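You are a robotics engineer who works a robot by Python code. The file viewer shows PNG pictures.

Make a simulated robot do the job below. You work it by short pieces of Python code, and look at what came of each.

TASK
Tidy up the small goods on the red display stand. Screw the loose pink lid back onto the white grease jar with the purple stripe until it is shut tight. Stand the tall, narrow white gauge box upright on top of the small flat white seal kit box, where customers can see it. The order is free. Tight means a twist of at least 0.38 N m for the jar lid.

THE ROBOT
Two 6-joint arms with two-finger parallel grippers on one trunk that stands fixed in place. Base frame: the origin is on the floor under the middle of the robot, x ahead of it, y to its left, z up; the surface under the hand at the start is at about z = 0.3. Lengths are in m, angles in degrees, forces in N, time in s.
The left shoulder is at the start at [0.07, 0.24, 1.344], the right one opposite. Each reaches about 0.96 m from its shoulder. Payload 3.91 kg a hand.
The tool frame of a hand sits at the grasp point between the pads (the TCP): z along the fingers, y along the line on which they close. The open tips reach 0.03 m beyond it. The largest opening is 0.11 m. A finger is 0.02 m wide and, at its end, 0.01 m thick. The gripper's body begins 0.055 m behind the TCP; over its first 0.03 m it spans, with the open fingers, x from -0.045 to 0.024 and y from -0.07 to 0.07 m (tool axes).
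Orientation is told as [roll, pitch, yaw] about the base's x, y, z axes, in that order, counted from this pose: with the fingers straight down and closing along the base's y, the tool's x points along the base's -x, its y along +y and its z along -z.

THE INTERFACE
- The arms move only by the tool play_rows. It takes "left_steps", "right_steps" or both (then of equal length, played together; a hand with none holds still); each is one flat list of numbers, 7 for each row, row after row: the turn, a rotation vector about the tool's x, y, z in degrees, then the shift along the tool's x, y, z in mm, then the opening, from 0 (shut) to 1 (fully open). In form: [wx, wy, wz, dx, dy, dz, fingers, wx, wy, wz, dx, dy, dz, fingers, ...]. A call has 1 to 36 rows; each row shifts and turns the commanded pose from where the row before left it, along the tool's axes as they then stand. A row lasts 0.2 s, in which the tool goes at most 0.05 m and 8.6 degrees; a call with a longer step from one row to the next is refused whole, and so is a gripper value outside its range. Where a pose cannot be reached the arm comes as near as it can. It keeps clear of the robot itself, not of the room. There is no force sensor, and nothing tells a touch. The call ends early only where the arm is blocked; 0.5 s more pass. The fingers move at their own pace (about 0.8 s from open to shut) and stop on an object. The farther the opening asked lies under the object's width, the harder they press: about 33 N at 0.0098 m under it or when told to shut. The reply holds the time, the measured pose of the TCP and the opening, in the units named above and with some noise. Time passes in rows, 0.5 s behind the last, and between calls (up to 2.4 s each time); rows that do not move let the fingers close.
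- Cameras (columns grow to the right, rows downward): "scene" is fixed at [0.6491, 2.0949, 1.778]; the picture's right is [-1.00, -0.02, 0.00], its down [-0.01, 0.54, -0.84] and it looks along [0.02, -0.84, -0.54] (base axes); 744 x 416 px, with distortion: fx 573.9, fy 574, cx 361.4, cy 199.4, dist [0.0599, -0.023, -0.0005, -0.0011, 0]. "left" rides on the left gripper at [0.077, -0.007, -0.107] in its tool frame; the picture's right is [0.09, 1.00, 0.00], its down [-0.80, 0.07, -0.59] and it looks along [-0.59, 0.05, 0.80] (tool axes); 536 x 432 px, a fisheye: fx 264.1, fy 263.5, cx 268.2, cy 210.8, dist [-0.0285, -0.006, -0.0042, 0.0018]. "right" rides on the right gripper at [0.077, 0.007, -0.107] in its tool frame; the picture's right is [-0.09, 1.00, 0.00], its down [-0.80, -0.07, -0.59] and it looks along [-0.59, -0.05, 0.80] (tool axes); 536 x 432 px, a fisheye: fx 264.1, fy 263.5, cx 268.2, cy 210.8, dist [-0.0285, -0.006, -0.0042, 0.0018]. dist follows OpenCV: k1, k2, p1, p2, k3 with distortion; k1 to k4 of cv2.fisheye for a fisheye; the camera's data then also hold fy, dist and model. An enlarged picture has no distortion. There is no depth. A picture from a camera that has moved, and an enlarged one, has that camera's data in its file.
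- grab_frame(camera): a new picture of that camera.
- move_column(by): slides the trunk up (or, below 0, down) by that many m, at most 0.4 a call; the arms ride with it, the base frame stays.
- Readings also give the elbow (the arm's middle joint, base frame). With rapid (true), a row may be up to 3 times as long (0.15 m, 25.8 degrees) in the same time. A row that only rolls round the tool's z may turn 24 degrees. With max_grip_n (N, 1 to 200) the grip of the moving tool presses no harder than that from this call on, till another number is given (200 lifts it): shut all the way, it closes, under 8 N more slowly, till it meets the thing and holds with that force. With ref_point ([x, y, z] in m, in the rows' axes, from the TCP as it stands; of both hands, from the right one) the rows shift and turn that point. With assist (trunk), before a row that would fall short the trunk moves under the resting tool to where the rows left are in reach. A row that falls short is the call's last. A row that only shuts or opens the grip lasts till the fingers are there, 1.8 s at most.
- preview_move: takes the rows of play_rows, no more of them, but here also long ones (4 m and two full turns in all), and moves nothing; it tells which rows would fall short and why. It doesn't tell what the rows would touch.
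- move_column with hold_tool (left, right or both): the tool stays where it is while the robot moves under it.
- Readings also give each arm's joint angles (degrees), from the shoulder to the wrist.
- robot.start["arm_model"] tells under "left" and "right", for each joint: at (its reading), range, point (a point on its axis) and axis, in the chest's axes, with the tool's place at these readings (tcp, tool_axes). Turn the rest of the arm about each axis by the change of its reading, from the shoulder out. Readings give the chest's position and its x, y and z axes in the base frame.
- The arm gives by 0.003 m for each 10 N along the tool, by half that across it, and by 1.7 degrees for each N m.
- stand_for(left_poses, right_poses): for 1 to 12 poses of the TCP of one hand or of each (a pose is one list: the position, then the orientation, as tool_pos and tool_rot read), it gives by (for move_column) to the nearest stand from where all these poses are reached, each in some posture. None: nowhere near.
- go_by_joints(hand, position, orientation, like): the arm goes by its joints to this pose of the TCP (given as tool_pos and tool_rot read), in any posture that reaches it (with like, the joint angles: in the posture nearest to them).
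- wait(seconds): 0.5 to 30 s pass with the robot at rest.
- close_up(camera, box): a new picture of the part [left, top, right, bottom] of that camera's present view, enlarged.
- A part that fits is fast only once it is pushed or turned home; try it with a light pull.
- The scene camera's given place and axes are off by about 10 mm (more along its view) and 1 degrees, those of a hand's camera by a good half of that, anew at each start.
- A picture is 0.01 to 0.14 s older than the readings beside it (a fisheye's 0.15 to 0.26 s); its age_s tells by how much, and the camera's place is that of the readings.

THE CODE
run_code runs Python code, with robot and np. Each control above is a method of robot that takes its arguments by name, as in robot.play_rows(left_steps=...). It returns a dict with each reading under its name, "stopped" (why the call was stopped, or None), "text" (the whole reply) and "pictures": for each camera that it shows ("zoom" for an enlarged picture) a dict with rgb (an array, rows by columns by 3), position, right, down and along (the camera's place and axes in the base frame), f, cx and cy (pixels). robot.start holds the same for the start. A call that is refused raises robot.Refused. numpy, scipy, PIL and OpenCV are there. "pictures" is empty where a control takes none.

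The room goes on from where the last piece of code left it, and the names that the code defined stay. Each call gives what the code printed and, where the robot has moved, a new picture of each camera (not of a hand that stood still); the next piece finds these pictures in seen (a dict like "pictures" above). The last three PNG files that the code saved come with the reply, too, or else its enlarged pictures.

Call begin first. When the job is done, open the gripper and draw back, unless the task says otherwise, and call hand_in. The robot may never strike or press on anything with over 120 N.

Request:
begin()

```text
The code runs in /workdir/runs/start0.
time_s: 0.0
left_tool_pos: [0.3669, 0.5099, 0.9588]
left_tool_rot: [0.0, 0.1, 0.0]
left_opening: 0.1103
left_joint angles: [-29.8, 85.5, 0.0, 116.2, 72.0, -65.4, 29.0]
left_elbow: [0.0707, 0.6481, 1.3078]
right_tool_pos: [0.7171, -0.0217, 0.9908]
right_tool_rot: [0.0, 0.0, 0.0]
right_opening: 0.1099
right_joint angles: [48.4, -20.1, 0.0, 56.2, -13.7, -105.8, 11.5]
right_elbow: [0.3698, -0.0966, 1.1013]
trunk travel left (down, up): [-0.839, 0.101]
chest position: [0.0027, 0.0023, 1.3441]
chest axes: [[1.0, 0.0, -0.0028], [0.0, 1.0, -0.0022], [0.0028, 0.0022, 1.0]]
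at 0 s; pictures: scene, right, left
```

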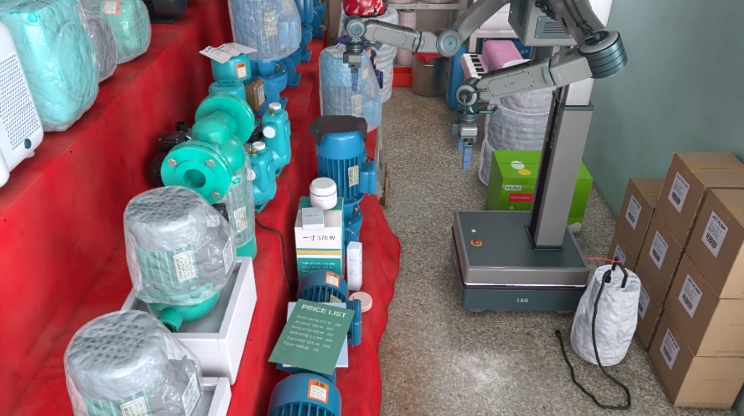

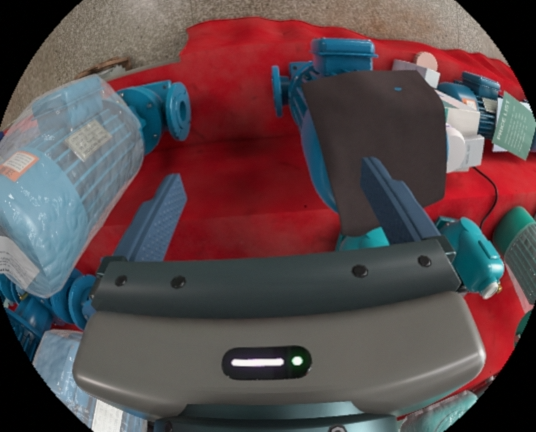

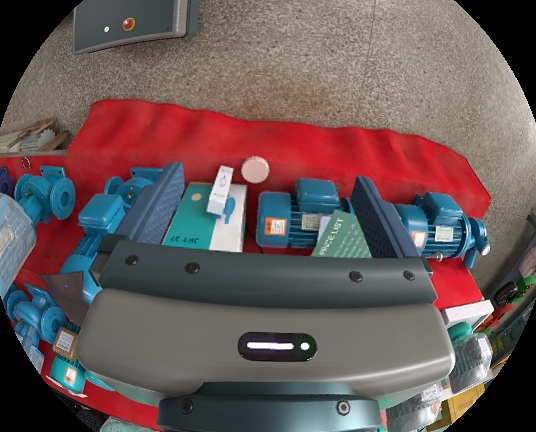

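```python
import json
print(robot.start.keys())
print(robot.start["arm_model"])
for k,v in robot.start["pictures"].items():
    print(k,{a:(b if a!='rgb' else b.shape) for a,b in v.items()})
r=robot.close_up(camera="scene",box=[270,160,410,330])
print(r['text'])
r=robot.close_up(camera="left",box=[160,130,320,270])
r=robot.close_up(camera="right",box=[380,30,536,200])
```

```text
dict_keys(['stopped', 'text', 'time_s', 'left_tool_pos', 'left_tool_rot', 'left_opening', 'left_joint angles', 'left_elbow', 'right_tool_pos', 'right_tool_rot', 'right_opening', 'right_joint angles', 'right_elbow', 'trunk travel left (down, up)', 'chest position', 'chest axes', 'pictures', 'arm_model'])
{'left': {'at': [-29.79, 85.53, 0.0, 116.21, 71.97, -65.38, 28.97], 'range': [[-66.0, 170.0], [-23.0, 147.0], [0.0, 0.0], [2.0, 144.0], [-164.0, 164.0], [-115.0, 115.0], [-172.0, 172.0]], 'point': [[0.0663, 0.1628, 0.0012], [0.0663, 0.237, 0.0014], [0.0615, 0.3597, -0.0067], [0.0678, 0.6459, -0.0354], [0.1666, 0.6132, -0.0887], [0.3617, 0.5056, -0.1902], [0.3619, 0.5058, -0.2452]], 'axis': [[0.0, -1.0, -0.0022], [0.8692, 0.0011, -0.4945], [0.0, 0.0, 0.0], [-0.493, -0.0761, -0.8667], [-0.7969, 0.4394, 0.4147], [-0.4847, -0.8747, -0.0046], [-0.0041, -0.003, 1.0]], 'slides': [False, False, False, False, False, False, False], 'tcp': [0.3625, 0.5062, -0.3802], 'tool_axes': [[-1.0, 0.0004, -0.0041], [0.0004, 1.0, 0.003], [0.0041, 0.003, -1.0]]}, 'right': {'at': [48.36, -20.13, 0.0, 56.22, -13.69, -105.81, 11.51], 'range': [[-66.0, 170.0], [-23.0, 147.0], [0.0, 0.0], [2.0, 144.0], [-164.0, 164.0], [-115.0, 115.0], [-172.0, 172.0]], 'point': [[0.0663, -0.1688, 0.0005], [0.0663, -0.243, 0.0003], [0.1528, -0.2005, -0.0761], [0.3679, -0.1013, -0.2393], [0.4807, -0.0736, -0.226], [0.7112, -0.0269, -0.1582],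 [0.7115, -0.0267, -0.2132]], 'axis': [[0.0, -1.0, -0.0022], [-0.6623, 0.0016, -0.7492], [0.0, 0.0, 0.0], [0.2579, -0.9384, -0.23], [0.9416, 0.1908, 0.2773], [0.1993, -0.9799, -0.0027], [0.0044, 0.0037, -1.0]], 'slides': [False, False, False, False, False, False, False], 'tcp': [0.7121, -0.0262, -0.3482], 'tool_axes': [[-1.0, 0.0002, -0.0044], [0.0002, 1.0, 0.0037], [0.0044, 0.0037, -1.0]]}}
scene {'position': array([0.6491, 2.0949, 1.778 ]), 'right': array([-0.9997, -0.0232,  0.    ]), 'down': array([-0.0126,  0.5404, -0.8413]), 'along': array([ 0.0195, -0.8411, -0.5406]), 'f': 573.9, 'cx': 361.4, 'cy': 199.4, 'fy': 574.0, 'dist': array([ 0.0599, -0.023 , -0.0005, -0.0011,  0.    ]), 'model': 'radial', 'age_s': 0.079, 'rgb': (416, 744, 3)}
right {'position': array([ 0.639 , -0.0138,  1.0976]), 'right': array([ 0.088 ,  0.9961, -0.0013]), 'down': array([ 0.8016, -0.0701,  0.5938]), 'along': array([ 0.5915, -0.0533, -0.8045]), 'f': 264.1, 'cx': 268.2, 'cy': 210.8, 'fy': 263.5, 'dist': array([-0.0285, -0.006 , -0.0042,  0.0018]), 'model': 'fisheye', 'age_s': 0.217, 'rgb': (432, 536, 3)}
left {'position': array([0.2904, 0.5045, 1.0657]), 'right': array([-0.0871,  0.9962, -0.0011]), 'down': array([0.8018, 0.0707, 0.5933]), 'along': array([ 0.5912,  0.0507, -0.805 ]), 'f': 264.1, 'cx': 268.2, 'cy': 210.8, 'fy': 263.5, 'dist': array([-0.0285, -0.006 , -0.0042,  0.0018]), 'model': 'fisheye', 'age_s': 0.215, 'rgb': (432, 536, 3)}
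2.46 times; it has an f, cx and cy of its own
at 0 s; pictures: 002_zoom.png, 003_zoom.png, 004_zoom.png
```

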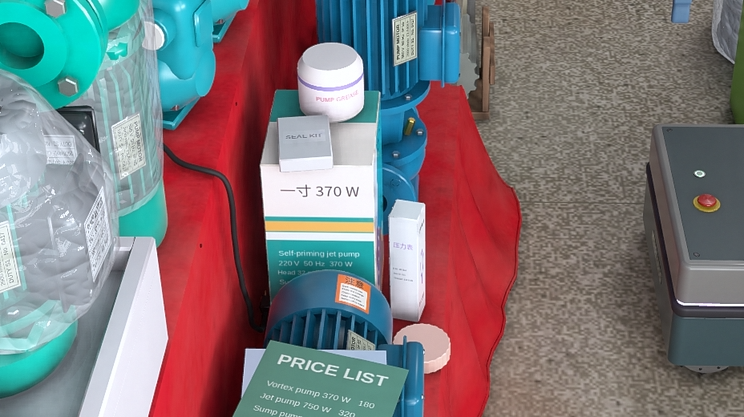

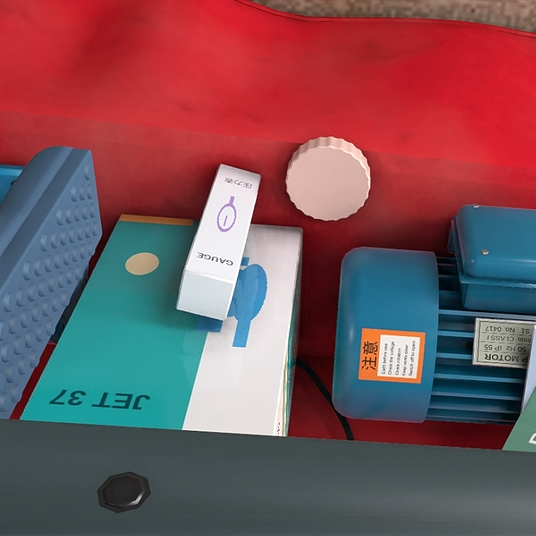

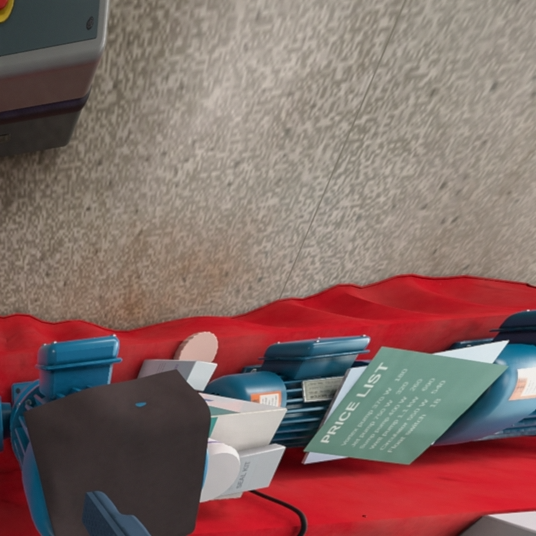

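```python
import cv2, numpy as np
from PIL import Image
from scipy.spatial.transform import Rotation as Rot
np.set_printoptions(precision=4,suppress=True)
def ray(p,u,v):
    m=p.get('model')
    fx=p['f']; fy=p.get('fy',fx)
    K=np.array([[fx,0,p['cx']],[0,fy,p['cy']],[0,0,1.]])
    pt=np.array([[[u,v]]],float)
    if m=='fisheye':
        xd=(u-p['cx'])/fx; yd=(v-p['cy'])/fy
        td=np.hypot(xd,yd); t=td; k=p['dist']
        for _ in range(30):
            t=td/(1+k[0]*t**2+k[1]*t**4+k[2]*t**6+k[3]*t**8)
        s=np.sin(t)/max(td,1e-9)
        d=np.array([xd*s,yd*s,np.cos(t)])
    elif m=='radial':
        x,y=cv2.undistortPoints(pt,K,np.array(p['dist'],float))[0,0]; d=np.array([x,y,1])
    else:
        d=np.array([(u-p['cx'])/fx,(v-p['cy'])/fy,1])
    w=d[0]*np.array(p['right'])+d[1]*np.array(p['down'])+d[2]*np.array(p['along'])
    return np.array(p['position'],float),w/np.linalg.norm(w)
def proj(p,X):
    X=np.array(X,float)-p['position']
    d=np.array([X@p['right'],X@p['down'],X@p['along']])
    m=p.get('model'); fx=p['f']; fy=p.get('fy',fx)
    if m=='fisheye':
        r=np.hypot(d[0],d[1]); t=np.arctan2(r,d[2]); k=p['dist']
        td=t*(1+k[0]*t**2+k[1]*t**4+k[2]*t**6+k[3]*t**8)
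        x,y=d[0]/r*td,d[1]/r*td
    elif m=='radial':
        x,y=d[0]/d[2],d[1]/d[2]; k1,k2,p1,p2,k3=p['dist']; r2=x*x+y*y
        f=1+k1*r2+k2*r2*r2+k3*r2**3
        x,y=x*f+2*p1*x*y+p2*(r2+2*x*x), y*f+p1*(r2+2*y*y)+2*p2*x*y
    else: x,y=d[0]/d[2],d[1]/d[2]
    return np.array([x*fx+p['cx'],y*fy+p['cy']])
def onz(p,u,v,z):
    o,d=ray(p,u,v); return o+d*(z-o[2])/d[2]
def tri(*obs):
    A=np.zeros((3,3));b=np.zeros(3);rs=[]
    for p,u,v in obs:
        o,d=ray(p,u,v); M=np.eye(3)-np.outer(d,d); A+=M;b+=M@o; rs.append((o,d))
    X=np.linalg.solve(A,b)
    return X,[float(np.linalg.norm(np.cross(X-o,d))) for o,d in rs]
S0=robot.start['pictures']
r=robot.close_up(camera="scene",box=[285,165,365,255]); zs1=r['pictures']['zoom']
print({a:b for a,b in zs1.items() if a!='rgb'},zs1['rgb'].shape)
r=robot.close_up(camera="scene",box=[310,230,390,320]); zs2=r['pictures']['zoom']
print({a:b for a,b in zs2.items() if a!='rgb'})
r=robot.close_up(camera="left",box=[195,140,285,230]); zl1=r['pictures']['zoom']
print({a:b for a,b in zl1.items() if a!='rgb'})
print('lid',tri((S0['scene'],361,299),(S0['left'],255.5,169.5),(S0['right'],426,60)))
```

```text
{'position': array([0.6491, 2.0949, 1.778 ]), 'right': array([-0.9997, -0.0232,  0.    ]), 'down': array([-0.0126,  0.5404, -0.8413]), 'along': array([ 0.0195, -0.8411, -0.5406]), 'f': 2658.8, 'cx': 540.3, 'cy': 159.4, 'age_s': 0.079} (417, 744, 3)
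{'position': array([0.6491, 2.0949, 1.778 ]), 'right': array([-0.9997, -0.0232,  0.    ]), 'down': array([-0.0126,  0.5404, -0.8413]), 'along': array([ 0.0195, -0.8411, -0.5406]), 'f': 2666.2, 'cx': 424.9, 'cy': -142.2, 'age_s': 0.079}
{'position': array([0.2904, 0.5045, 1.0657]), 'right': array([-0.0871,  0.9962, -0.0011]), 'down': array([0.8018, 0.0707, 0.5933]), 'along': array([ 0.5912,  0.0507, -0.805 ]), 'f': 1489.6, 'cx': 437.5, 'cy': 423.7, 'age_s': 0.215}
lid (array([0.6767, 0.4957, 0.3113]), [0.01090799645645406, 0.00631038562287563, 0.016590640802455172])
at 0 s; pictures: 005_zoom.png, 006_zoom.png, 007_zoom.png
```

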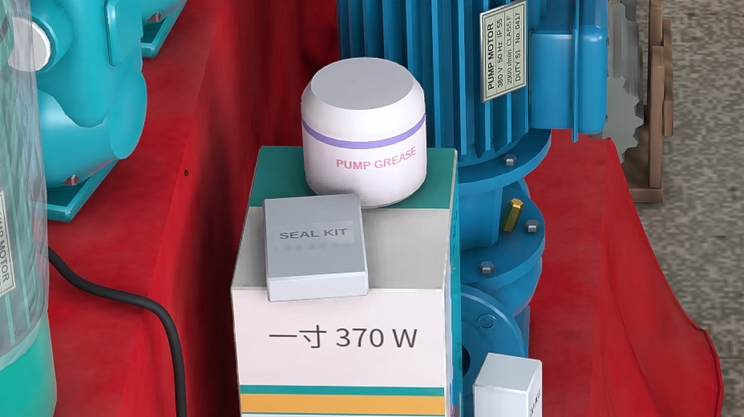

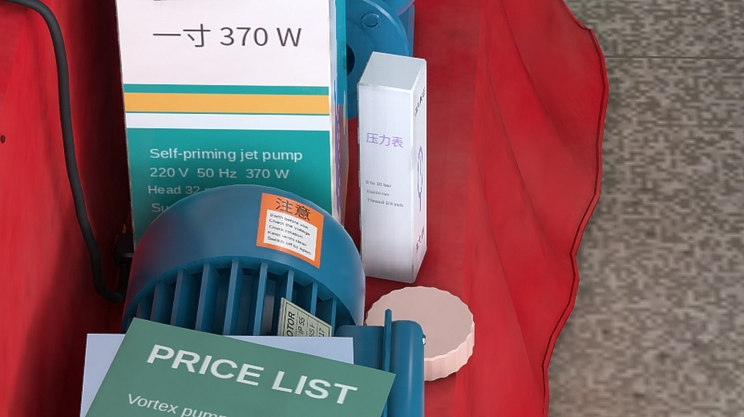

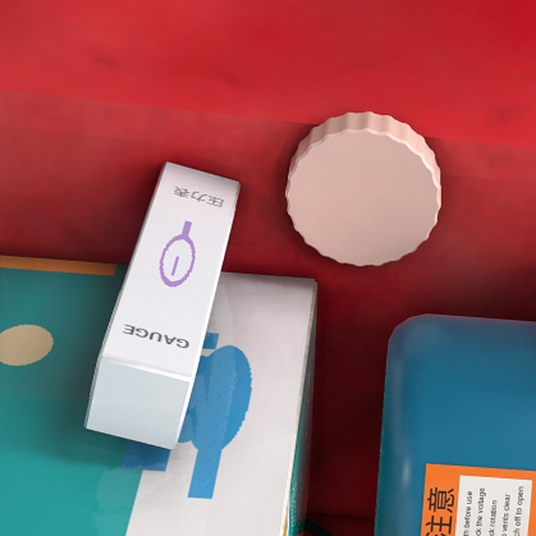

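```python
print('gauge')
for a,b in [((373,52),(85,429)),((426,58),(101,357)),((412,91),(193,375)),((358,84),(178,447))]:
    print(tri((zs2,*a),(zl1,*b)))
print('gauge base',tri((zs2,414,283),(zl1,240,183)))
print('lid',tri((zs2,421,322),(zl1,363,198)))
for z in [0.55,0.6,0.65]:
    print(z,'jar top',onz(zs1,363,83,z+0.08),'carton',[onz(zs1,*q,z) for q in [(261,146),(458,148),(444,289),(231,287)]])
    print('seal',[onz(zs1,*q,z+0.03) for q in [(264,199),(358,194),(367,271),(268,278)]])
print('carton base',onz(zl1,316,279,0.3))
r=robot.close_up(camera="right",box=[420,80,510,190]); zr1=r['pictures']['zoom']
```

```text
gauge
(array([0.7322, 0.3721, 0.4858]), [0.002008574202713733, 0.0020085742027138144])
(array([0.6889, 0.3818, 0.4872]), [0.001440899616796935, 0.0014408996167967634])
(array([0.6982, 0.4235, 0.4849]), [0.0002982852724156465, 0.0002982852724155674])
(array([0.7413, 0.4159, 0.4854]), [0.00044469514927785516, 0.000444695149277982])
gauge base (array([0.6981, 0.4249, 0.2864]), [0.0016122729160357619, 0.0016122729160356058])
lid (array([0.6902, 0.4966, 0.3088]), [0.0011506656731507874, 0.0011506656731510299])
0.55 jar top [0.8414 0.1941 0.63  ] carton [array([0.9343, 0.1685, 0.55  ]), array([0.7646, 0.1678, 0.55  ]), array([0.7654, 0.3764, 0.55  ]), array([0.9349, 0.3776, 0.55  ])]
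seal [array([0.9159, 0.2959, 0.58  ]), array([0.84  , 0.2867, 0.58  ]), array([0.8241, 0.3956, 0.58  ]), array([0.9005, 0.4068, 0.58  ])]
0.6 jar top [0.8331 0.2769 0.68  ] carton [array([0.9227, 0.247 , 0.6   ]), array([0.7599, 0.2463, 0.6   ]), array([0.7607, 0.4464, 0.6   ]), array([0.9232, 0.4475, 0.6   ])]
seal [array([0.9048, 0.3709, 0.63  ]), array([0.832 , 0.3622, 0.63  ]), array([0.8168, 0.4665, 0.63  ]), array([0.89  , 0.4773, 0.63  ])]
0.65 jar top [0.8247 0.3597 0.73  ] carton [array([0.9111, 0.3254, 0.65  ]), array([0.7552, 0.3247, 0.65  ]), array([0.756 , 0.5163, 0.65  ]), array([0.9116, 0.5174, 0.65  ])]
seal [array([0.8937, 0.446 , 0.68  ]), array([0.824 , 0.4376, 0.68  ]), array([0.8095, 0.5374, 0.68  ]), array([0.8795, 0.5477, 0.68  ])]
carton base [0.7524 0.4713 0.3   ]
at 0 s; pictures: 008_zoom.png
```

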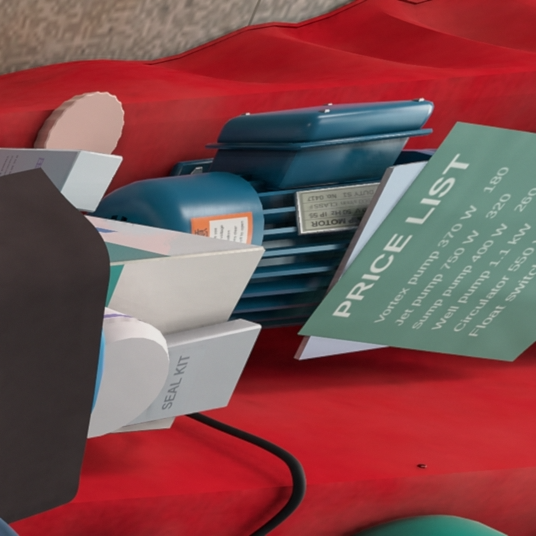

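```python
R0=np.diag([-1.,1,-1])
def RM(rpy): return Rot.from_euler('xyz',rpy,degrees=True).as_matrix()@R0
def RPY(R): return Rot.from_matrix(R@R0.T).as_euler('xyz',degrees=True)
state=dict(robot.start)
grip={'left':1.0,'right':1.0}
def upd(r):
    for k,v in r.items():
        if k not in('pictures','text'): state[k]=v
    return r
def pose(h): return np.array(state[h+'_tool_pos'],float),RM(state[h+'_tool_rot'])
def mkrows(p0,Ra,p1,Rb,g,step=0.03,astep=6,n=None):
    rv=Rot.from_matrix(Ra.T@Rb).as_rotvec()
    if n is None: n=int(max(1,np.ceil(np.linalg.norm(p1-p0)/step),np.ceil(np.degrees(np.linalg.norm(rv))/astep)))
    rows=[];R=Ra.copy();dR=Rot.from_rotvec(rv/n).as_matrix()
    for i in range(n):
        d=R.T@((p1-p0)/n)*1000
        rows.append(list(np.degrees(rv/n))+list(d)+[g]); R=R@dR
    return rows
def flat(rows): return [float(x) for r in rows for x in r]
def show(h=None):
    for a in ([h] if h else ['left','right']):
        print(a,np.array(state[a+'_tool_pos']),state[a+'_tool_rot'],'open',state[a+'_opening'],'J',state[a+'_joint angles'],'elb',state[a+'_elbow'])
def path(h,wps,g=None,step=0.03,astep=6):
    p,R=pose(h); rows=[]
    if g is None: g=grip[h]
    for pos,rpy in wps:
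        p1=p if pos is None else np.array(pos,float)
        R1=R if rpy is None else (RM(rpy) if np.ndim(rpy)==1 else rpy)
        rows+=mkrows(p,R,p1,R1,g,step,astep); p,R=p1,R1
    return rows
def play(h,rows,**kw):
    for i in range(0,len(rows),36):
        r=upd(robot.play_rows(**{h+'_steps':flat(rows[i:i+36])},**kw))
        grip[h]=rows[i:i+36][-1][6]
        if r['stopped']: print('STOPPED',r['stopped']); print(r['text']); break
    return r
def go(h,pos=None,rpy=None,g=None,step=0.03,astep=6,**kw):
    r=play(h,path(h,[(pos,rpy)],g,step,astep),**kw); show(h); return r
def prev(h,wps):
    r=robot.preview_move(**{h+'_steps':flat(path(h,wps,step=0.05,astep=8.5))}); print(r['text']); return r
for a,b in [((309,130),(303,75)),((366,131),(420,72)),((366,119),(330,73))]:
    print(tri((S0['scene'],*a),(S0['right'],*b)))
for z in (0.75,0.8,0.85):
    print(z,[onz(S0['scene'],*q,z) for q in [(309,129),(322,116),(366,118),(367,131),(320,142)]])
    print(z,[onz(S0['right'],*q,z) for q in [(303,78),(420,72),(445,100),(445,200),(343,235)]])
prev('left',[([0.62,0.42,0.96],[0,0,0])])
```

```text
(array([0.793 , 0.0333, 0.7656]), [0.11208267442198823, 0.11208267442198841])
(array([0.6694, 0.1498, 0.8314]), [0.0076013666492015354, 0.007601366649201461])
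(array([0.6746, 0.0445, 0.8317]), [0.004171476866318244, 0.004171476866318486])
0.75 [array([ 0.9125, -0.0314,  0.75  ]), array([ 0.8697, -0.1593,  0.75  ]), array([ 0.6814, -0.1438,  0.75  ]), array([ 0.6753, -0.0189,  0.75  ]), array([0.858 , 0.0834, 0.75  ])]
0.75 [array([0.6863, 0.0266, 0.75  ]), array([0.6687, 0.1995, 0.75  ]), array([0.7072, 0.252 , 0.75  ]), array([0.8984, 0.3007, 0.75  ]), array([0.961 , 0.0938, 0.75  ])]
0.8 [array([0.8997, 0.072 , 0.8   ]), array([ 0.8589, -0.0496,  0.8   ]), array([ 0.6799, -0.0349,  0.8   ]), array([0.6741, 0.0839, 0.8   ]), array([0.8478, 0.1812, 0.8   ])]
0.8 [array([0.6795, 0.0207, 0.8   ]), array([0.6645, 0.1688, 0.8   ]), array([0.6974, 0.2138, 0.8   ]), array([0.861 , 0.2555, 0.8   ]), array([0.9147, 0.0783, 0.8   ])]
0.85 [array([0.8869, 0.1754, 0.85  ]), array([0.8482, 0.06  , 0.85  ]), array([0.6783, 0.074 , 0.85  ]), array([0.6728, 0.1867, 0.85  ]), array([0.8377, 0.279 , 0.85  ])]
0.85 [array([0.6727, 0.0149, 0.85  ]), array([0.6602, 0.1382, 0.85  ]), array([0.6876, 0.1755, 0.85  ]), array([0.8237, 0.2102, 0.85  ]), array([0.8683, 0.0628, 0.85  ])]
every row is in reach
at 0 s; pictures: scene
```

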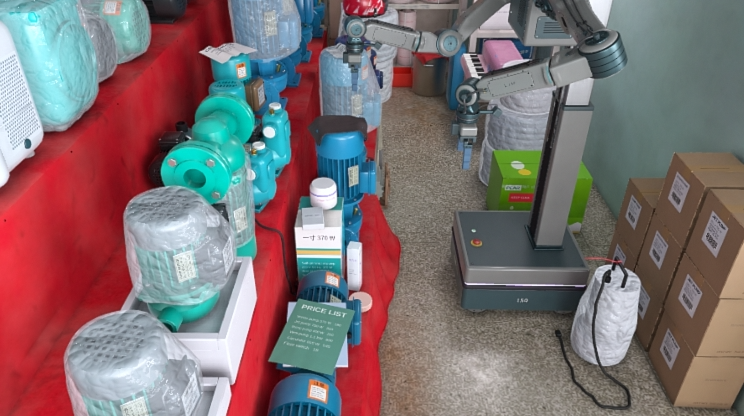

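```python
r=go('left',[0.66,0.42,0.95],[0,0,0])
print(r['pictures'].keys())
```

```text
left [0.6589 0.4213 0.951 ] [0.0, 0.1, 0.0] open 0.1103 J [35.8, 19.6, 0.0, 73.1, 16.8, -109.6, -6.0] elb [0.31, 0.3773, 1.0433]
dict_keys([])
at 4 s; pictures: scene, left
```

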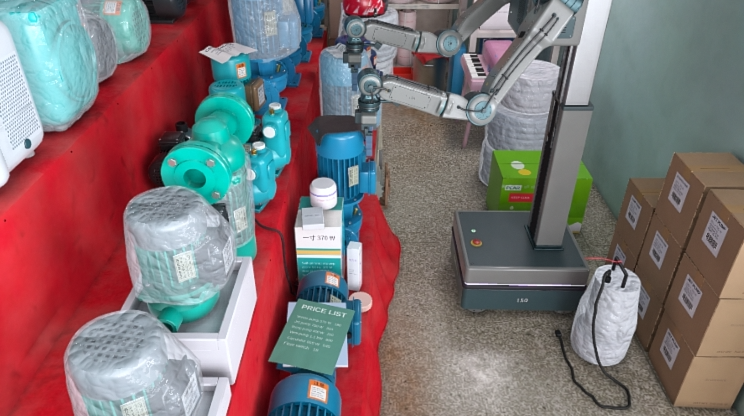

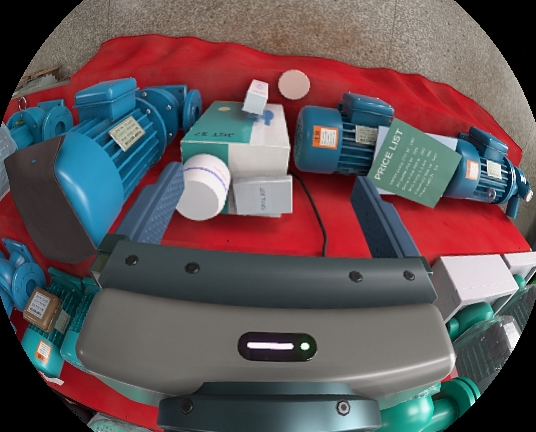

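```python
L1=seen['left']
zl2=robot.close_up(camera="left",box=[170,120,300,240])['pictures']['zoom']
zl3=robot.close_up(camera="left",box=[228,50,320,140])['pictures']['zoom']
for z in (zl2,zl3): print({a:b for a,b in z.items() if a!='rgb'})
```

```text
{'position': array([0.5796, 0.4138, 1.0585]), 'right': array([-0.0867,  0.9963, -0.0021]), 'down': array([0.8026, 0.0711, 0.5922]), 'along': array([ 0.5901,  0.0496, -0.8058]), 'f': 995.9, 'cx': 409.6, 'cy': 399.0, 'age_s': 0.229}
{'position': array([0.5796, 0.4138, 1.0585]), 'right': array([-0.0867,  0.9963, -0.0021]), 'down': array([0.8026, 0.0711, 0.5922]), 'along': array([ 0.5901,  0.0496, -0.8058]), 'f': 1197.9, 'cx': 235.7, 'cy': 866.2, 'age_s': 0.229}
at 4 s; pictures: 013_zoom.png, 014_zoom.png
```

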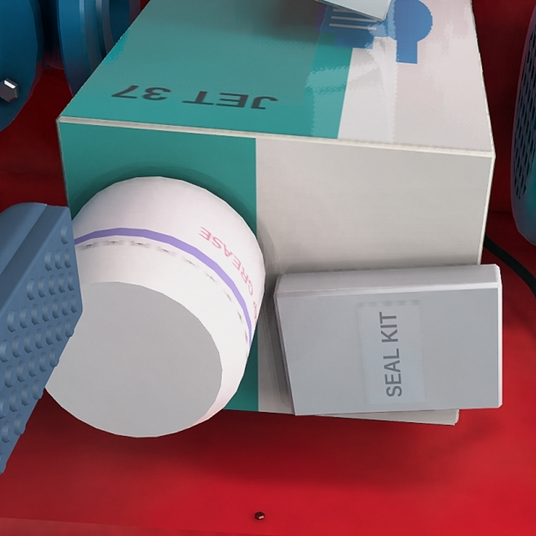

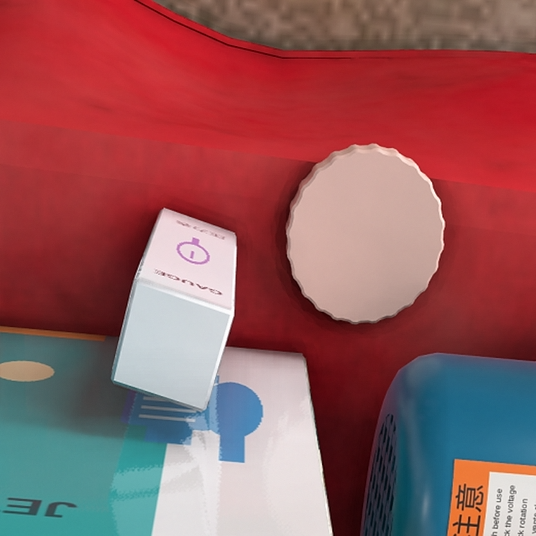

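```python
print('gauge top')
for a,b,c in [((373,52),(85,429),(111,381)),((426,58),(101,357),(135,277)),((412,91),(193,375),(233,309)),((358,84),(178,447),(206,410))]:
    print(tri((zl1,*b),(zl3,*c)),tri((zs2,*a),(zl1,*b),(zl3,*c)))
print('gauge base',tri((zl1,240,183),(zl3,237,233)),tri((zl1,167,162),(zl3,164,208)))
print('lid',tri((zl1,363,198),(zl3,365,236)))
print('carton top')
for a,b in [((458,148),(58,120)),((444,289),(495,154)),((231,287),(457,424))]:
    print(tri((zs1,*a),(zl2,*b)))
print('carton base',tri((zl1,316,279),(zl3,305,353)))
print('seal top')
for a,b in [((264,199),(295,415)),((358,194),(276,292)),((367,271),(501,284)),((268,278),(501,407))]:
    print(tri((zs1,*a),(zl2,*b)))
print('jar top',tri((zs1,363,83),(zl2,133,359)))
```

```text
gauge top
(array([0.7284, 0.3708, 0.4931]), [0.0019349094539652895, 0.0019349094539651392]) (array([0.7317, 0.3702, 0.4846]), [0.0018671371871745624, 0.003068181751178769, 0.0025232724755302675])
(array([0.6843, 0.3805, 0.4953]), [0.0022892402162858374, 0.002289240216285796]) (array([0.6879, 0.3798, 0.4861]), [0.0013458806302100005, 0.0030642201707733654, 0.0032536982792198597])
(array([0.694 , 0.4228, 0.4907]), [0.0015200221309134452, 0.0015200221309136287]) (array([0.6971, 0.4225, 0.4844]), [0.0010302544298685155, 0.0017324203614260125, 0.002541843090163149])
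(array([0.7385, 0.4144, 0.4889]), [0.0019155117194736382, 0.0019155117194736215]) (array([0.7408, 0.4143, 0.4843]), [0.0005306026528181597, 0.0020389292076951025, 0.0023218263854576657])
gauge base (array([0.6925, 0.4241, 0.2994]), [0.001496495931430762, 0.001496495931430946]) (array([0.6839, 0.3824, 0.2974]), [0.0016690687484853274, 0.001669068748485245])
lid (array([0.6849, 0.4946, 0.3198]), [0.0017624650138151543, 0.001762465013814988])
carton top
(array([0.7597, 0.2667, 0.6137]), [0.001197605285105744, 0.001197605285105517])
(array([0.759 , 0.4685, 0.6157]), [0.00018069691846574505, 0.00018069691846591519])
(array([0.9195, 0.4691, 0.6153]), [0.00021170976111733604, 0.00021170976111732675])
carton base (array([0.7531, 0.4701, 0.298 ]), [0.0012085211185154199, 0.0012085211185154823])
seal top
(array([0.9038, 0.3801, 0.6366]), [0.0005601276986969228, 0.0005601276986969777])
(array([0.8312, 0.369 , 0.6345]), [0.00010325852021511851, 0.00010325852021489619])
(array([0.8154, 0.4777, 0.6377]), [0.0002575981182206088, 0.00025759811822047545])
(array([0.8885, 0.4882, 0.6378]), [0.00012655326455908832, 0.00012655326455913676])
jar top (array([0.8292, 0.3152, 0.7031]), [5.6387745520714784e-05, 5.638774552072744e-05])
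at 4 s; pictures: none, as the robot has not moved
```

```python
zs3=robot.close_up(camera="scene",box=[300,55,430,205])['pictures']['zoom']
zl4=robot.close_up(camera="left",box=[270,60,420,200])['pictures']['zoom']
zl5=robot.close_up(camera="left",box=[0,60,220,280])['pictures']['zoom']
for z in (zs3,zl4,zl5): print({a:b for a,b in z.items() if a!='rgb'})
```

```text
{'position': array([0.6491, 2.0949, 1.778 ]), 'right': array([-0.9997, -0.0232,  0.    ]), 'down': array([-0.0126,  0.5404, -0.8413]), 'along': array([ 0.0195, -0.8411, -0.5406]), 'f': 1601.5, 'cx': 361.7, 'cy': 401.2, 'age_s': 0.094}
{'position': array([0.5796, 0.4138, 1.0585]), 'right': array([-0.0867,  0.9963, -0.0021]), 'down': array([0.8026, 0.0711, 0.5922]), 'along': array([ 0.5901,  0.0496, -0.8058]), 'f': 696.9, 'cx': -4.8, 'cy': 551.5, 'age_s': 0.229}
{'position': array([0.5796, 0.4138, 1.0585]), 'right': array([-0.0867,  0.9963, -0.0021]), 'down': array([0.8026, 0.0711, 0.5922]), 'along': array([ 0.5901,  0.0496, -0.8058]), 'f': 203.3, 'cx': 435.6, 'cy': 435.6, 'age_s': 0.229}
at 4 s; pictures: 015_zoom.png, 016_zoom.png, 017_zoom.png
```

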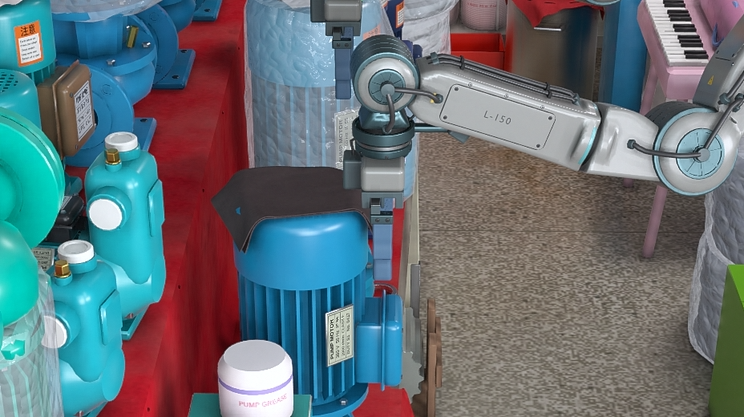

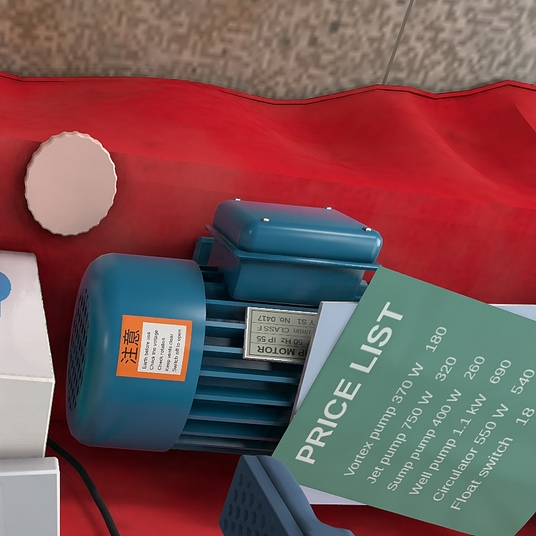

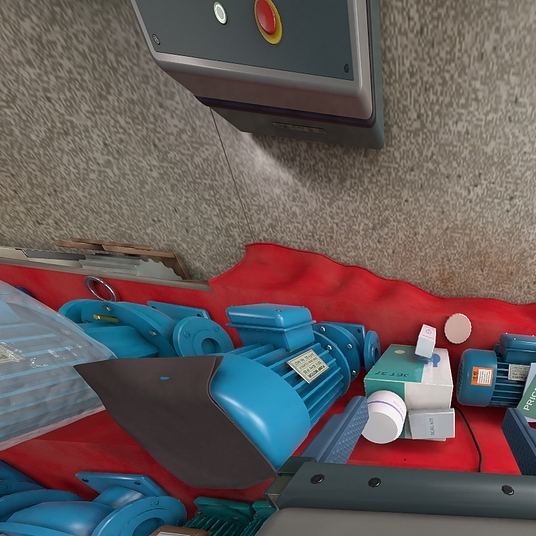

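```python
from scipy.optimize import least_squares
AM=robot.start['arm_model']
def fk(h,q,chest=None):
    m=AM[h]; T=np.eye(4); pts=[]
    for i in range(7):
        p=np.array(m['point'][i]); a=np.array(m['axis'][i])
        pts.append((T@np.r_[p,1])[:3])
        if np.linalg.norm(a)<.5: continue
        R=Rot.from_rotvec(a/np.linalg.norm(a)*np.radians(q[i]-m['at'][i])).as_matrix()
        A=np.eye(4);A[:3,:3]=R;A[:3,3]=p-R@p; T=T@A
    C=np.array(state['chest axes']).T; c=np.array(state['chest position'],float)
    if chest is not None: c[2]=chest
    P=c+C@(T@np.r_[m['tcp'],1])[:3]; R=C@T[:3,:3]@np.array(m['tool_axes']).T
    return P,R,[c+C@x for x in pts]
def ik(h,P,R,q0=None,chest=None):
    if np.ndim(R)==1: R=RM(R)
    if q0 is None: q0=state[h+'_joint angles']
    idx=[0,1,3,4,5,6]; rg=np.array(AM[h]['range'])[idx]
    def full(x):
        q=np.zeros(7);q[idx]=x;return q
    def f(x):
        p,r,_=fk(h,full(x),chest); return np.r_[(p-P)*1000,np.degrees(Rot.from_matrix(r@R.T).as_rotvec())*3]
    s=least_squares(f,np.clip(np.array(q0)[idx],rg[:,0]+.1,rg[:,1]-.1),bounds=(rg[:,0],rg[:,1]))
    return full(s.x).round(1),round(float(np.linalg.norm(s.fun)),1),fk(h,full(s.x),chest)[2][3].round(3)
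for h in('left','right'):
    p,R,pts=fk(h,state[h+'_joint angles']); print(p,RPY(R),pts[3]); show(h)
print('term box',tri((S0['left'],302,181),(zl4,238,200)),tri((S0['left'],333,184),(zl4,330,208)))
print(tri((zs2,388,311),(zl4,204,227)), tri((zs2,420,324),(zl4,238,200)))
print('fan cover', [onz(zl4,*q,0.40) for q in [(90,260),(105,254),(198,261)]],[onz(S0['left'],*q,0.40) for q in [(260,196),(265,192),(290,194)]])
print('mat',tri((zs3,243,251),(zl5,280,471)),tri((zs3,211,202),(zl5,222,489)),tri((zs3,361,207),(zl5,222,357)))
print('tall term box',tri((zs3,402,300),(zl5,311,312)))
```

```text
[0.6579 0.4171 0.9557] [ 0.0562 -0.0767 -0.0621] [0.3146 0.3755 1.0424]
left [0.6589 0.4213 0.951 ] [0.0, 0.1, 0.0] open 0.1103 J [35.8, 19.6, 0.0, 73.1, 16.8, -109.6, -6.0] elb [0.31, 0.3773, 1.0433]
[ 0.7165 -0.0249  0.9941] [ 0.0814 -0.1026 -0.0026] [ 0.3729 -0.0997  1.1029]
right [ 0.7169 -0.0218  0.9909] [-0.1, 0.0, 0.0] open 0.1099 J [48.3, -20.3, 0.0, 56.5, -13.9, -106.0, 11.5] elb [0.3707, -0.098, 1.1039]
term box (array([0.6761, 0.6386, 0.3749]), [0.001621071193067085, 0.0016210711930669005]) (array([0.6783, 0.7334, 0.366 ]), [0.008253566024870701, 0.008253566024870826])
(array([0.7024, 0.6013, 0.4126]), [0.009071631783818986, 0.00907163178381897]) (array([0.6781, 0.622 , 0.4196]), [0.008824124175885774, 0.008824124175885772])
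fan cover [array([0.7312, 0.5109, 0.4   ]), array([0.725 , 0.5234, 0.4   ]), array([0.7236, 0.6075, 0.4   ])] [array([0.7262, 0.517 , 0.4   ]), array([0.7106, 0.5309, 0.4   ]), array([0.711 , 0.6061, 0.4   ])]
mat (array([0.8595, 0.1682, 0.7942]), [0.015104711532585902, 0.015104711532585828]) (array([0.9102, 0.053 , 0.8072]), [0.010670506505426539, 0.010670506505426438]) (array([0.6783, 0.1815, 0.8396]), [0.019911024884340187, 0.01991102488434019])
tall term box (array([0.6299, 0.2518, 0.75  ]), [0.009167732320523096, 0.009167732320523059])
at 4 s; pictures: none, as the robot has not moved
```

```python
print('right park')
for P in ([0.42,-0.30,1.10],[0.40,-0.35,1.05],[0.38,-0.40,1.10],[0.45,-0.2,1.05]):
    print(P,ik('right',P,[0,0,0]))
print('left lid')
for cz in (0.95,0.9,0.85,0.8):
    print(cz,ik('left',[0.67,0.503,0.33],[0,-30,-28],chest=cz),ik('left',[0.815,0.32,0.74],[0,-30,-28],chest=cz))
print('left jar')
for cz in (1.15,1.05,0.95,0.85):
    print(cz,ik('left',[0.82,0.318,0.665],[0,-80,-15],chest=cz,q0=[20,20,0,90,0,-20,0]))
print('screw')
for cz in (1.15,1.1,1.05):
  for yaw in(-40,-60):
    print(cz,yaw,ik('left',[0.5,0.05,0.70],[0,-80,yaw],chest=cz,q0=[20,20,0,90,0,-20,0]),ik('right',[0.5,0.05,0.76],[0,0,40],chest=cz))
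```

```text
right park
[0.42, -0.3, 1.1] (array([   8.9,  -23. ,    0. ,  139.1,  -54. , -115. ,  -38.4]), 97.9, array([ 0.15 , -0.082,  0.974]))
[0.4, -0.35, 1.05] (array([   3.9,   45.9,    0. ,  132.2,   58.3, -115. ,   35. ]), 21.3, array([ 0.112, -0.536,  1.06 ]))
[0.38, -0.4, 1.1] (array([   6.8,   60.5,    0. ,  132.5,   71.9, -114.7,   40.3]), 0.0, array([ 0.116, -0.599,  1.145]))
[0.45, -0.2, 1.05] (array([   7.1,  -23. ,    0. ,  130.4,  -35.1, -115. ,  -22. ]), 60.4, array([ 0.139, -0.082,  0.972]))
left lid
0.95 (array([ 32.7,  25.1,   0. ,  30.6,  52.6, -51.7, -66.7]), 0.0, array([0.29 , 0.412, 0.649])) (array([ 55.3,  12.6,   0. ,  64.8,  24.7, -94.7, -29.1]), 0.0, array([0.413, 0.327, 0.739]))
0.9 (array([ 27.7,  27.4,   0. ,  46.2,  49.9, -59. , -56.5]), 0.0, array([0.26 , 0.426, 0.588])) (array([ 59.4,  12.7,   0. ,  65.3,  24.5, -99.2, -27.9]), 0.0, array([0.427, 0.328, 0.714]))
0.85 (array([ 25.6,  29.7,   0. ,  56.6,  49.1, -65.1, -49.7]), 0.0, array([0.244, 0.441, 0.538])) (array([  64.1,   12.6,    0. ,   64.6,   24.2, -103.1,  -27.1]), 0.0, array([0.441, 0.327, 0.693]))
0.8 (array([ 25. ,  32.1,   0. ,  64.4,  49.3, -70.6, -44.3]), 0.0, array([0.237, 0.456, 0.494])) (array([  69.2,   12.4,    0. ,   62.8,   23.6, -106.4,  -26.6]), 0.0, array([0.454, 0.326, 0.677]))
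left jar
1.15 (array([  32.2,   10.6,    0. ,   40.5,  112.8,  -23.7, -108.9]), 0.0, array([0.304, 0.314, 0.82 ]))
1.05 (array([ 28.5,  12.5,   0. ,  62.5,  71.5, -23.6, -62.1]), 0.0, array([0.281, 0.327, 0.708]))
0.95 (array([ 30.1,  14.3,   0. ,  75.6,  49.5, -32. , -35.5]), 0.0, array([0.289, 0.34 , 0.617]))
0.85 (array([ 35.1,  15.9,   0. ,  83.8,  40.1, -42.4, -22.1]), 0.0, array([0.316, 0.35 , 0.54 ]))
screw
1.15 -40 (array([-13.6, -11.3,   0. , 103.5,  64.9, -43.4, -79.9]), 0.0, array([-0.003,  0.158,  0.755])) (array([  18.6,  -23. ,    0. ,   92.1,    2.2, -115. ,  -30.9]), 100.4, array([ 0.212, -0.082,  0.799]))
1.15 -60 (array([ -6.5,  -3.9,   0. ,  98.3,  73.7, -61.4, -82.5]), 0.0, array([0.046, 0.21 , 0.742])) (array([  18.6,  -23. ,    0. ,   92.1,    2.2, -115. ,  -30.9]), 100.4, array([ 0.212, -0.082,  0.799]))
1.1 -40 (array([-13.6, -13.1,   0. , 111.3,  56.7, -47.7, -70.8]), 0.0, array([-0.002,  0.145,  0.708])) (array([  18.8,  -23. ,    0. ,   98.5,    6. , -115. ,  -30.2]), 114.5, array([ 0.213, -0.082,  0.75 ]))
1.1 -60 (array([ -6.2,  -4.5,   0. , 105.9,  69.3, -64. , -74. ]), 0.0, array([0.048, 0.206, 0.692])) (array([  18.8,  -23. ,    0. ,   98.5,    6. , -115. ,  -30.2]), 114.5, array([ 0.213, -0.082,  0.75 ]))
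1.05 -40 (array([-12.6, -15.3,   0. , 118.3,  49.7, -53.1, -63. ]), 0.0, array([0.006, 0.13 , 0.66 ])) (array([  19.7,  -23. ,    0. ,  104.1,    9.9, -115. ,  -28.8]), 130.0, array([ 0.219, -0.082,  0.702]))
1.05 -60 (array([ -4.9,  -5.1,   0. , 112.7,  65.3, -67.3, -65.8]), 0.0, array([0.058, 0.201, 0.642])) (array([  19.7,  -23. ,    0. ,  104.1,    9.9, -115. ,  -28.8]), 130.0, array([ 0.219, -0.082,  0.702]))
at 4 s; pictures: none, as the robot has not moved
```

```python
def margin(h,q):
    rg=np.array(AM[h]['range']); idx=[0,1,3,4,5]
    return min(min(q[i]-rg[i,0],rg[i,1]-q[i]) for i in idx)
for x,y in [(0.5,-0.05),(0.5,-0.12),(0.55,-0.05),(0.55,0.0),(0.45,-0.1),(0.6,0.0)]:
  for dz in (0.5,0.58,0.66):
    cz=1.344; z=cz-dz
    a=ik('left',[x,y,z],[0,-80,-50],chest=cz,q0=[0,0,0,90,60,-50,-70]); b=ik('right',[x,y,z+0.06],[0,0,40],chest=cz,q0=[20,0,0,80,0,-100,0])
    print(x,y,dz,'L',a[0],a[1],round(margin('left',a[0])),'R',b[0],b[1],round(margin('right',b[0])))
```

```text
0.5 -0.05 0.5 L [ -9.4 -19.4   0.   89.1  66.3 -48.9 -95. ] 0.0 4 R [  13.   -23.     0.    97.6  -16.3 -113.7  -40.4] 32.5 0
0.5 -0.05 0.58 L [  -5.4  -15.7    0.    72.7   81.4  -44.8 -111.3] 0.0 7 R [   9.2  -23.     0.    89.3  -19.2 -100.3  -39.1] 17.0 0
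0.5 -0.05 0.66 L [   2.   -12.8    0.    50.6  100.   -44.7 -132.6] 0.0 10 R [  7.7 -22.5   0.   78.4 -22.3 -86.9 -35.6] 0.0 0
0.5 -0.12 0.5 L [  -5.9  -23.     0.    80.6   69.6  -50.4 -102.7] 23.3 0 R [  10.5  -20.7    0.   103.4  -22.2 -112.9  -45.1] 0.0 2
0.5 -0.12 0.58 L [  -3.9  -22.3    0.    67.3   79.1  -41.4 -116.4] 0.0 1 R [   7.5  -17.6    0.    94.4  -17.9 -101.7  -41.4] 0.0 5
0.5 -0.12 0.66 L [   5.   -18.2    0.    43.1  102.3  -41.3 -140.4] 0.0 5 R [  7.  -14.9   0.   82.8 -14.8 -90.  -38.2] 0.0 8
0.55 -0.05 0.5 L [ -2.1 -17.7   0.   82.6  67.  -47.  -93.4] 0.0 5 R [  19.1  -23.     0.    89.3  -19.  -110.4  -38.4] 17.3 0
0.55 -0.05 0.58 L [   1.9  -14.5    0.    65.5   83.1  -43.4 -111.3] 0.0 8 R [ 15.6 -23.    0.   81.1 -22.  -97.5 -36.5] 1.8 0
0.55 -0.05 0.66 L [  10.4  -12.     0.    40.5  103.9  -44.4 -135.5] 0.0 11 R [ 15.7 -20.1   0.   68.9 -19.4 -85.8 -32.9] 0.0 3
0.55 0.0 0.5 L [ -2.4 -11.8   0.   84.9  71.3 -48.4 -91.1] 0.0 11 R [  22.2  -23.     0.    83.1  -11.5 -110.8  -33.9] 45.5 0
0.55 0.0 0.58 L [   1.1   -9.7    0.    68.2   85.7  -45.6 -108.9] 0.0 13 R [ 19.1 -23.    0.   74.6 -15.2 -97.8 -33.3] 29.7 0
0.55 0.0 0.66 L [   8.8   -8.     0.    44.4  103.5  -46.9 -131.3] 0.0 15 R [ 18.1 -23.    0.   63.2 -19.9 -84.1 -30. ] 9.3 0
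0.45 -0.1 0.5 L [ -13.8  -23.     0.    88.3   69.8  -52.9 -103.5] 21.7 0 R [   4.5  -23.     0.   109.8  -21.2 -114.5  -46.7] 16.2 0
0.45 -0.1 0.58 L [ -11.6  -21.9    0.    75.1   78.4  -44.3 -116.3] 0.0 1 R [   0.2  -23.     0.   101.1  -23.3 -100.4  -44.4] 0.9 0
0.45 -0.1 0.66 L [  -3.7  -17.7    0.    53.6   98.1  -43.3 -136.6] 0.0 5 R [ -0.3 -19.2   0.   89.7 -19.2 -89.3 -39.9] 0.0 4
0.6 0.0 0.5 L [  4.8 -10.7   0.   77.3  72.8 -47.1 -91.3] 0.0 12 R [  28.7  -23.     0.    73.5  -14.3 -106.4  -31.8] 28.1 0
0.6 0.0 0.58 L [   8.7   -8.9    0.    59.4   88.1  -44.8 -110.5] 0.0 14 R [ 26.  -23.    0.   64.8 -17.9 -93.7 -30.3] 12.3 0
0.6 0.0 0.66 L [  18.8   -7.4    0.    30.1  108.8  -47.7 -137.1] 0.0 16 R [ 26.4 -21.9   0.   51.7 -19.8 -80.4 -26.4] 0.0 1
at 4 s; pictures: none, as the robot has not moved
```

```python
for x,y in [(0.5,-0.15),(0.5,-0.2),(0.55,-0.15),(0.45,-0.18),(0.55,-0.1)]:
  for dz in (0.52,0.58):
   for yaw in (-75,-90):
    cz=1.344; z=cz-dz
    a=ik('left',[x,y,z],[0,-80,yaw],chest=cz,q0=[0,0,0,90,60,-50,-70]); b=ik('right',[x,y,z+0.06],[0,0,40],chest=cz,q0=[20,0,0,80,0,-100,0])
    print(x,y,dz,yaw,'L',a[0],a[1],round(margin('left',a[0])),'R',b[0],b[1],round(margin('right',b[0])))
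```

```text
0.5 -0.15 0.52 -75 L [   3.   -22.3    0.    70.8   62.5  -66.  -101.9] 0.0 1 R [   9.7  -15.2    0.   102.6  -16.2 -111.8  -43.6] 0.0 3
0.5 -0.15 0.52 -90 L [  10.6  -19.8    0.    62.7   62.4  -78.6 -103.6] 0.0 3 R [   9.7  -15.2    0.   102.6  -16.2 -111.8  -43.6] 0.0 3
0.5 -0.15 0.58 -75 L [   7.1  -19.4    0.    56.5   70.4  -61.8 -112.5] 0.0 4 R [   7.6  -13.5    0.    95.6  -13.8 -103.   -41.4] 0.0 10
0.5 -0.15 0.58 -90 L [  15.3  -17.4    0.    46.7   67.9  -73.8 -114.5] 0.0 6 R [   7.6  -13.5    0.    95.6  -13.8 -103.   -41.4] 0.0 10
0.5 -0.2 0.52 -75 L [   8.4  -23.     0.    59.4   67.9  -65.9 -108.5] 24.5 0 R [  10.    -7.     0.   103.9   -7.6 -113.8  -41.9] 0.0 1
0.5 -0.2 0.52 -90 L [  13.6  -23.     0.    55.4   61.8  -75.2 -106.7] 6.4 0 R [  10.    -7.     0.   103.9   -7.6 -113.8  -41.9] 0.0 1
0.5 -0.2 0.58 -75 L [   9.6  -23.     0.    50.1   69.9  -57.9 -115.9] 1.2 0 R [   7.7   -6.2    0.    96.9   -6.4 -104.5  -40.8] 0.0 10
0.5 -0.2 0.58 -90 L [  18.4  -21.     0.    39.4   67.1  -69.1 -117.4] 0.0 2 R [   7.7   -6.2    0.    96.9   -6.4 -104.5  -40.8] 0.0 10
0.55 -0.15 0.52 -75 L [  11.1  -20.3    0.    61.8   65.7  -63.6 -102.4] 0.0 3 R [  16.6  -13.1    0.    93.9  -13.5 -110.3  -41. ] 0.0 5
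0.55 -0.15 0.52 -90 L [  19.4  -18.     0.    51.5   66.   -76.  -105.7] 0.0 5 R [  16.6  -13.1    0.    93.9  -13.5 -110.3  -41. ] 0.0 5
0.55 -0.15 0.58 -75 L [  15.9  -17.8    0.    45.5   74.6  -59.8 -115. ] 0.0 5 R [  14.7  -11.8    0.    86.8  -11.7 -101.5  -39.4] 0.0 11
0.55 -0.15 0.58 -90 L [  26.4  -16.     0.    30.3   72.9  -71.1 -119.8] 0.0 7 R [  14.7  -11.8    0.    86.8  -11.7 -101.5  -39.4] 0.0 11
0.45 -0.18 0.52 -75 L [  -0.3  -23.     0.    69.7   66.5  -69.7 -107.7] 26.6 0 R [   3.1  -12.1    0.   111.5  -13.3 -114.   -44.8] 0.0 1
0.45 -0.18 0.52 -90 L [   4.8  -23.     0.    66.4   60.5  -79.7 -105.7] 10.1 0 R [   3.1  -12.1    0.   111.5  -13.3 -114.   -44.8] 0.0 1
0.45 -0.18 0.58 -75 L [   0.6  -23.     0.    61.1   67.2  -61.9 -114.3] 3.0 0 R [   0.7  -10.5    0.   104.4  -10.9 -104.7  -42.7] 0.0 10
0.45 -0.18 0.58 -90 L [   7.8  -21.3    0.    54.2   63.2  -73.5 -113.9] 0.0 2 R [   0.7  -10.5    0.   104.4  -10.9 -104.7  -42.7] 0.0 10
0.55 -0.1 0.52 -75 L [   9.8  -15.9    0.    66.    68.7  -66.9 -100.4] 0.0 7 R [  16.6  -19.8    0.    91.6  -20.  -108.   -40.6] 0.0 3
0.55 -0.1 0.52 -90 L [  17.7  -13.9    0.    56.    68.6  -79.7 -104. ] 0.0 9 R [  16.6  -19.8    0.    91.6  -20.  -108.   -40.6] 0.0 3
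0.55 -0.1 0.58 -75 L [  13.8  -13.9    0.    50.7   75.9  -63.6 -112.3] 0.0 9 R [ 14.9 -17.8   0.   84.5 -17.5 -99.7 -38.3] 0.0 5
0.55 -0.1 0.58 -90 L [  23.2  -12.3    0.    37.6   73.4  -75.6 -116.7] 0.0 11 R [ 14.9 -17.8   0.   84.5 -17.5 -99.7 -38.3] 0.0 5
at 4 s; pictures: none, as the robot has not moved
```

```python
s=S0['scene']
print('green base',onz(s,583,232,0),'top',[onz(s,592,178,z) for z in (0.3,0.35,0.4)],onz(s,493,150,0.35))
print('drum base',onz(s,485,185,0),[onz(s,525,95,z) for z in (0.5,0.6,0.7)])
print('base top',onz(s,465,266,0.25),onz(s,455,211,0.25))
for P,o in (([0.45,-0.30,1.10],[0,-60,0]),([0.48,-0.25,1.2],[0,-60,0]),([0.48,-0.25,1.25],[0,-70,0]),([0.45,-0.3,1.2],[0,-50,20])):
    print(P,ik('right',P,o))
prev('right',[([0.66,-0.15,1.12],[0,-45,0]),([0.48,-0.25,1.25],[0,-70,0])])
```

```text
green base [-0.4529 -0.3827  0.    ] top [array([-0.4492, -0.4294,  0.3   ]), array([-0.412, -0.344,  0.35 ]), array([-0.3749, -0.2586,  0.4   ])] [ 0.015  -0.6266  0.35  ]
drum base [-0.0184 -0.8467  0.    ] [array([-0.2114, -1.0145,  0.5   ]), array([-0.1441, -0.7712,  0.6   ]), array([-0.0767, -0.5279,  0.7   ])]
base top [0.2609 0.2204 0.25  ] [ 0.2555 -0.1905  0.25  ]
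[0.45, -0.3, 1.1] (array([-10.7,  29.8,   0. , 144. ,  10.9, -70.2,  24.8]), 13.6, array([ 0.026, -0.446,  0.991]))
[0.48, -0.25, 1.2] (array([  19.4,    4.5,    0. ,  144. ,    4.2, -107.5,    3.9]), 29.9, array([ 0.227, -0.274,  0.965]))
[0.48, -0.25, 1.25] (array([  25.4,    5.7,    0. ,  144. ,    5.6, -105.5,    5. ]), 46.8, array([ 0.266, -0.283,  0.984]))
[0.45, -0.3, 1.2] (array([  8.8,  64. ,   0. , 144. ,  57.7, -73.2,  30.9]), 11.6, array([ 0.12 , -0.611,  1.169]))
right hand would fall short: row 1, 2, 3, 4, 5, 6, 7, 8, 9 (row 1: the arm would meet the robot's body; short by 0.016 m and 4.0 degrees; the last pose is in reach with the trunk moved by -0.75 m; with assist the robot looks for a place from which the rows are in reach)
at 4 s; pictures: scene
```

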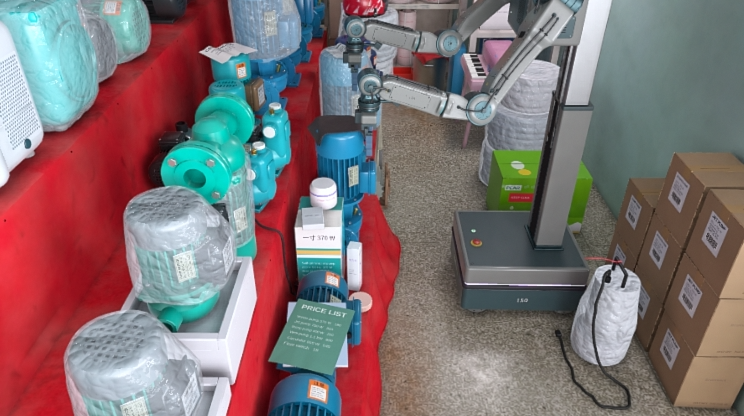

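```python
print(ik('right',[0.45,-0.38,1.02],[0,-10,0]))
prev('right',[([0.69,-0.12,0.99],[0,0,0]),([0.45,-0.38,1.02],[0,-10,0])])
print('wrapped pump', [onz(s,320,52,z) for z in (0.75,0.85,0.95)], tri((s,380,125),(S0['right'],100,75)))
print([onz(S0['right'],*q,0.85) for q in [(0,135),(30,100),(70,190),(75,260)]])
```

```text
(array([   6.3,   38.5,    0. ,  124.7,   42.4, -113. ,   22.6]), 0.0, array([ 0.128, -0.497,  1.027]))
right hand would fall short: row 4, 5, 6, 7, 8, 9, 10, 11 (row 4: joint 5 at its end (1 is at the shoulder); short by 0.016 m and 0.0 degrees; another posture of the arm reaches the last pose; with assist the robot looks for a place from which the rows are in reach)
wrapped pump [array([ 0.9473, -0.9919,  0.75  ]), array([ 0.9183, -0.6916,  0.85  ]), array([ 0.8893, -0.3913,  0.95  ])] (array([ 0.6198, -0.3546,  0.6183]), [0.000880116150701741, 0.000880116150701738])
[array([ 0.6353, -0.4397,  0.85  ]), array([ 0.6155, -0.3227,  0.85  ]), array([ 0.761 , -0.3024,  0.85  ]), array([ 0.9017, -0.3908,  0.85  ])]
at 4 s; pictures: scene
```

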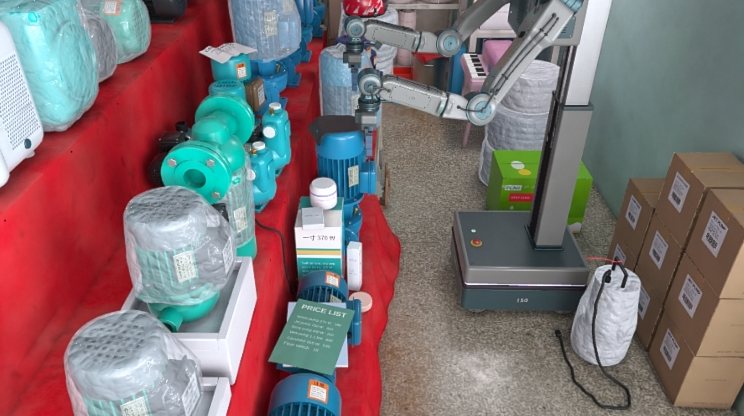

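```python
w=[([0.68,-0.12,0.99],[0,-10,0]),([0.52,-0.22,0.99],[0,-25,0]),([0.44,-0.36,1.0],[0,-22,0])]
r=prev('right',w)
if 'every row' in r['text']:
    play('right',path('right',w)); show()
```

```text
every row is in reach
left [0.6593 0.4195 0.9525] [0.0, 0.1, 0.0] open 0.1103 J [36.0, 19.5, 0.0, 72.6, 16.8, -109.4, -6.1] elb [0.3118, 0.3755, 1.0422]
right [ 0.4405 -0.3624  1.0009] [0.2, -21.9, 0.0] open 0.1099 J [-3.7, 39.9, 0.0, 130.7, 35.6, -96.8, 24.9] elb [0.0676, -0.5039, 1.0303]
at 9 s; pictures: scene, right
```

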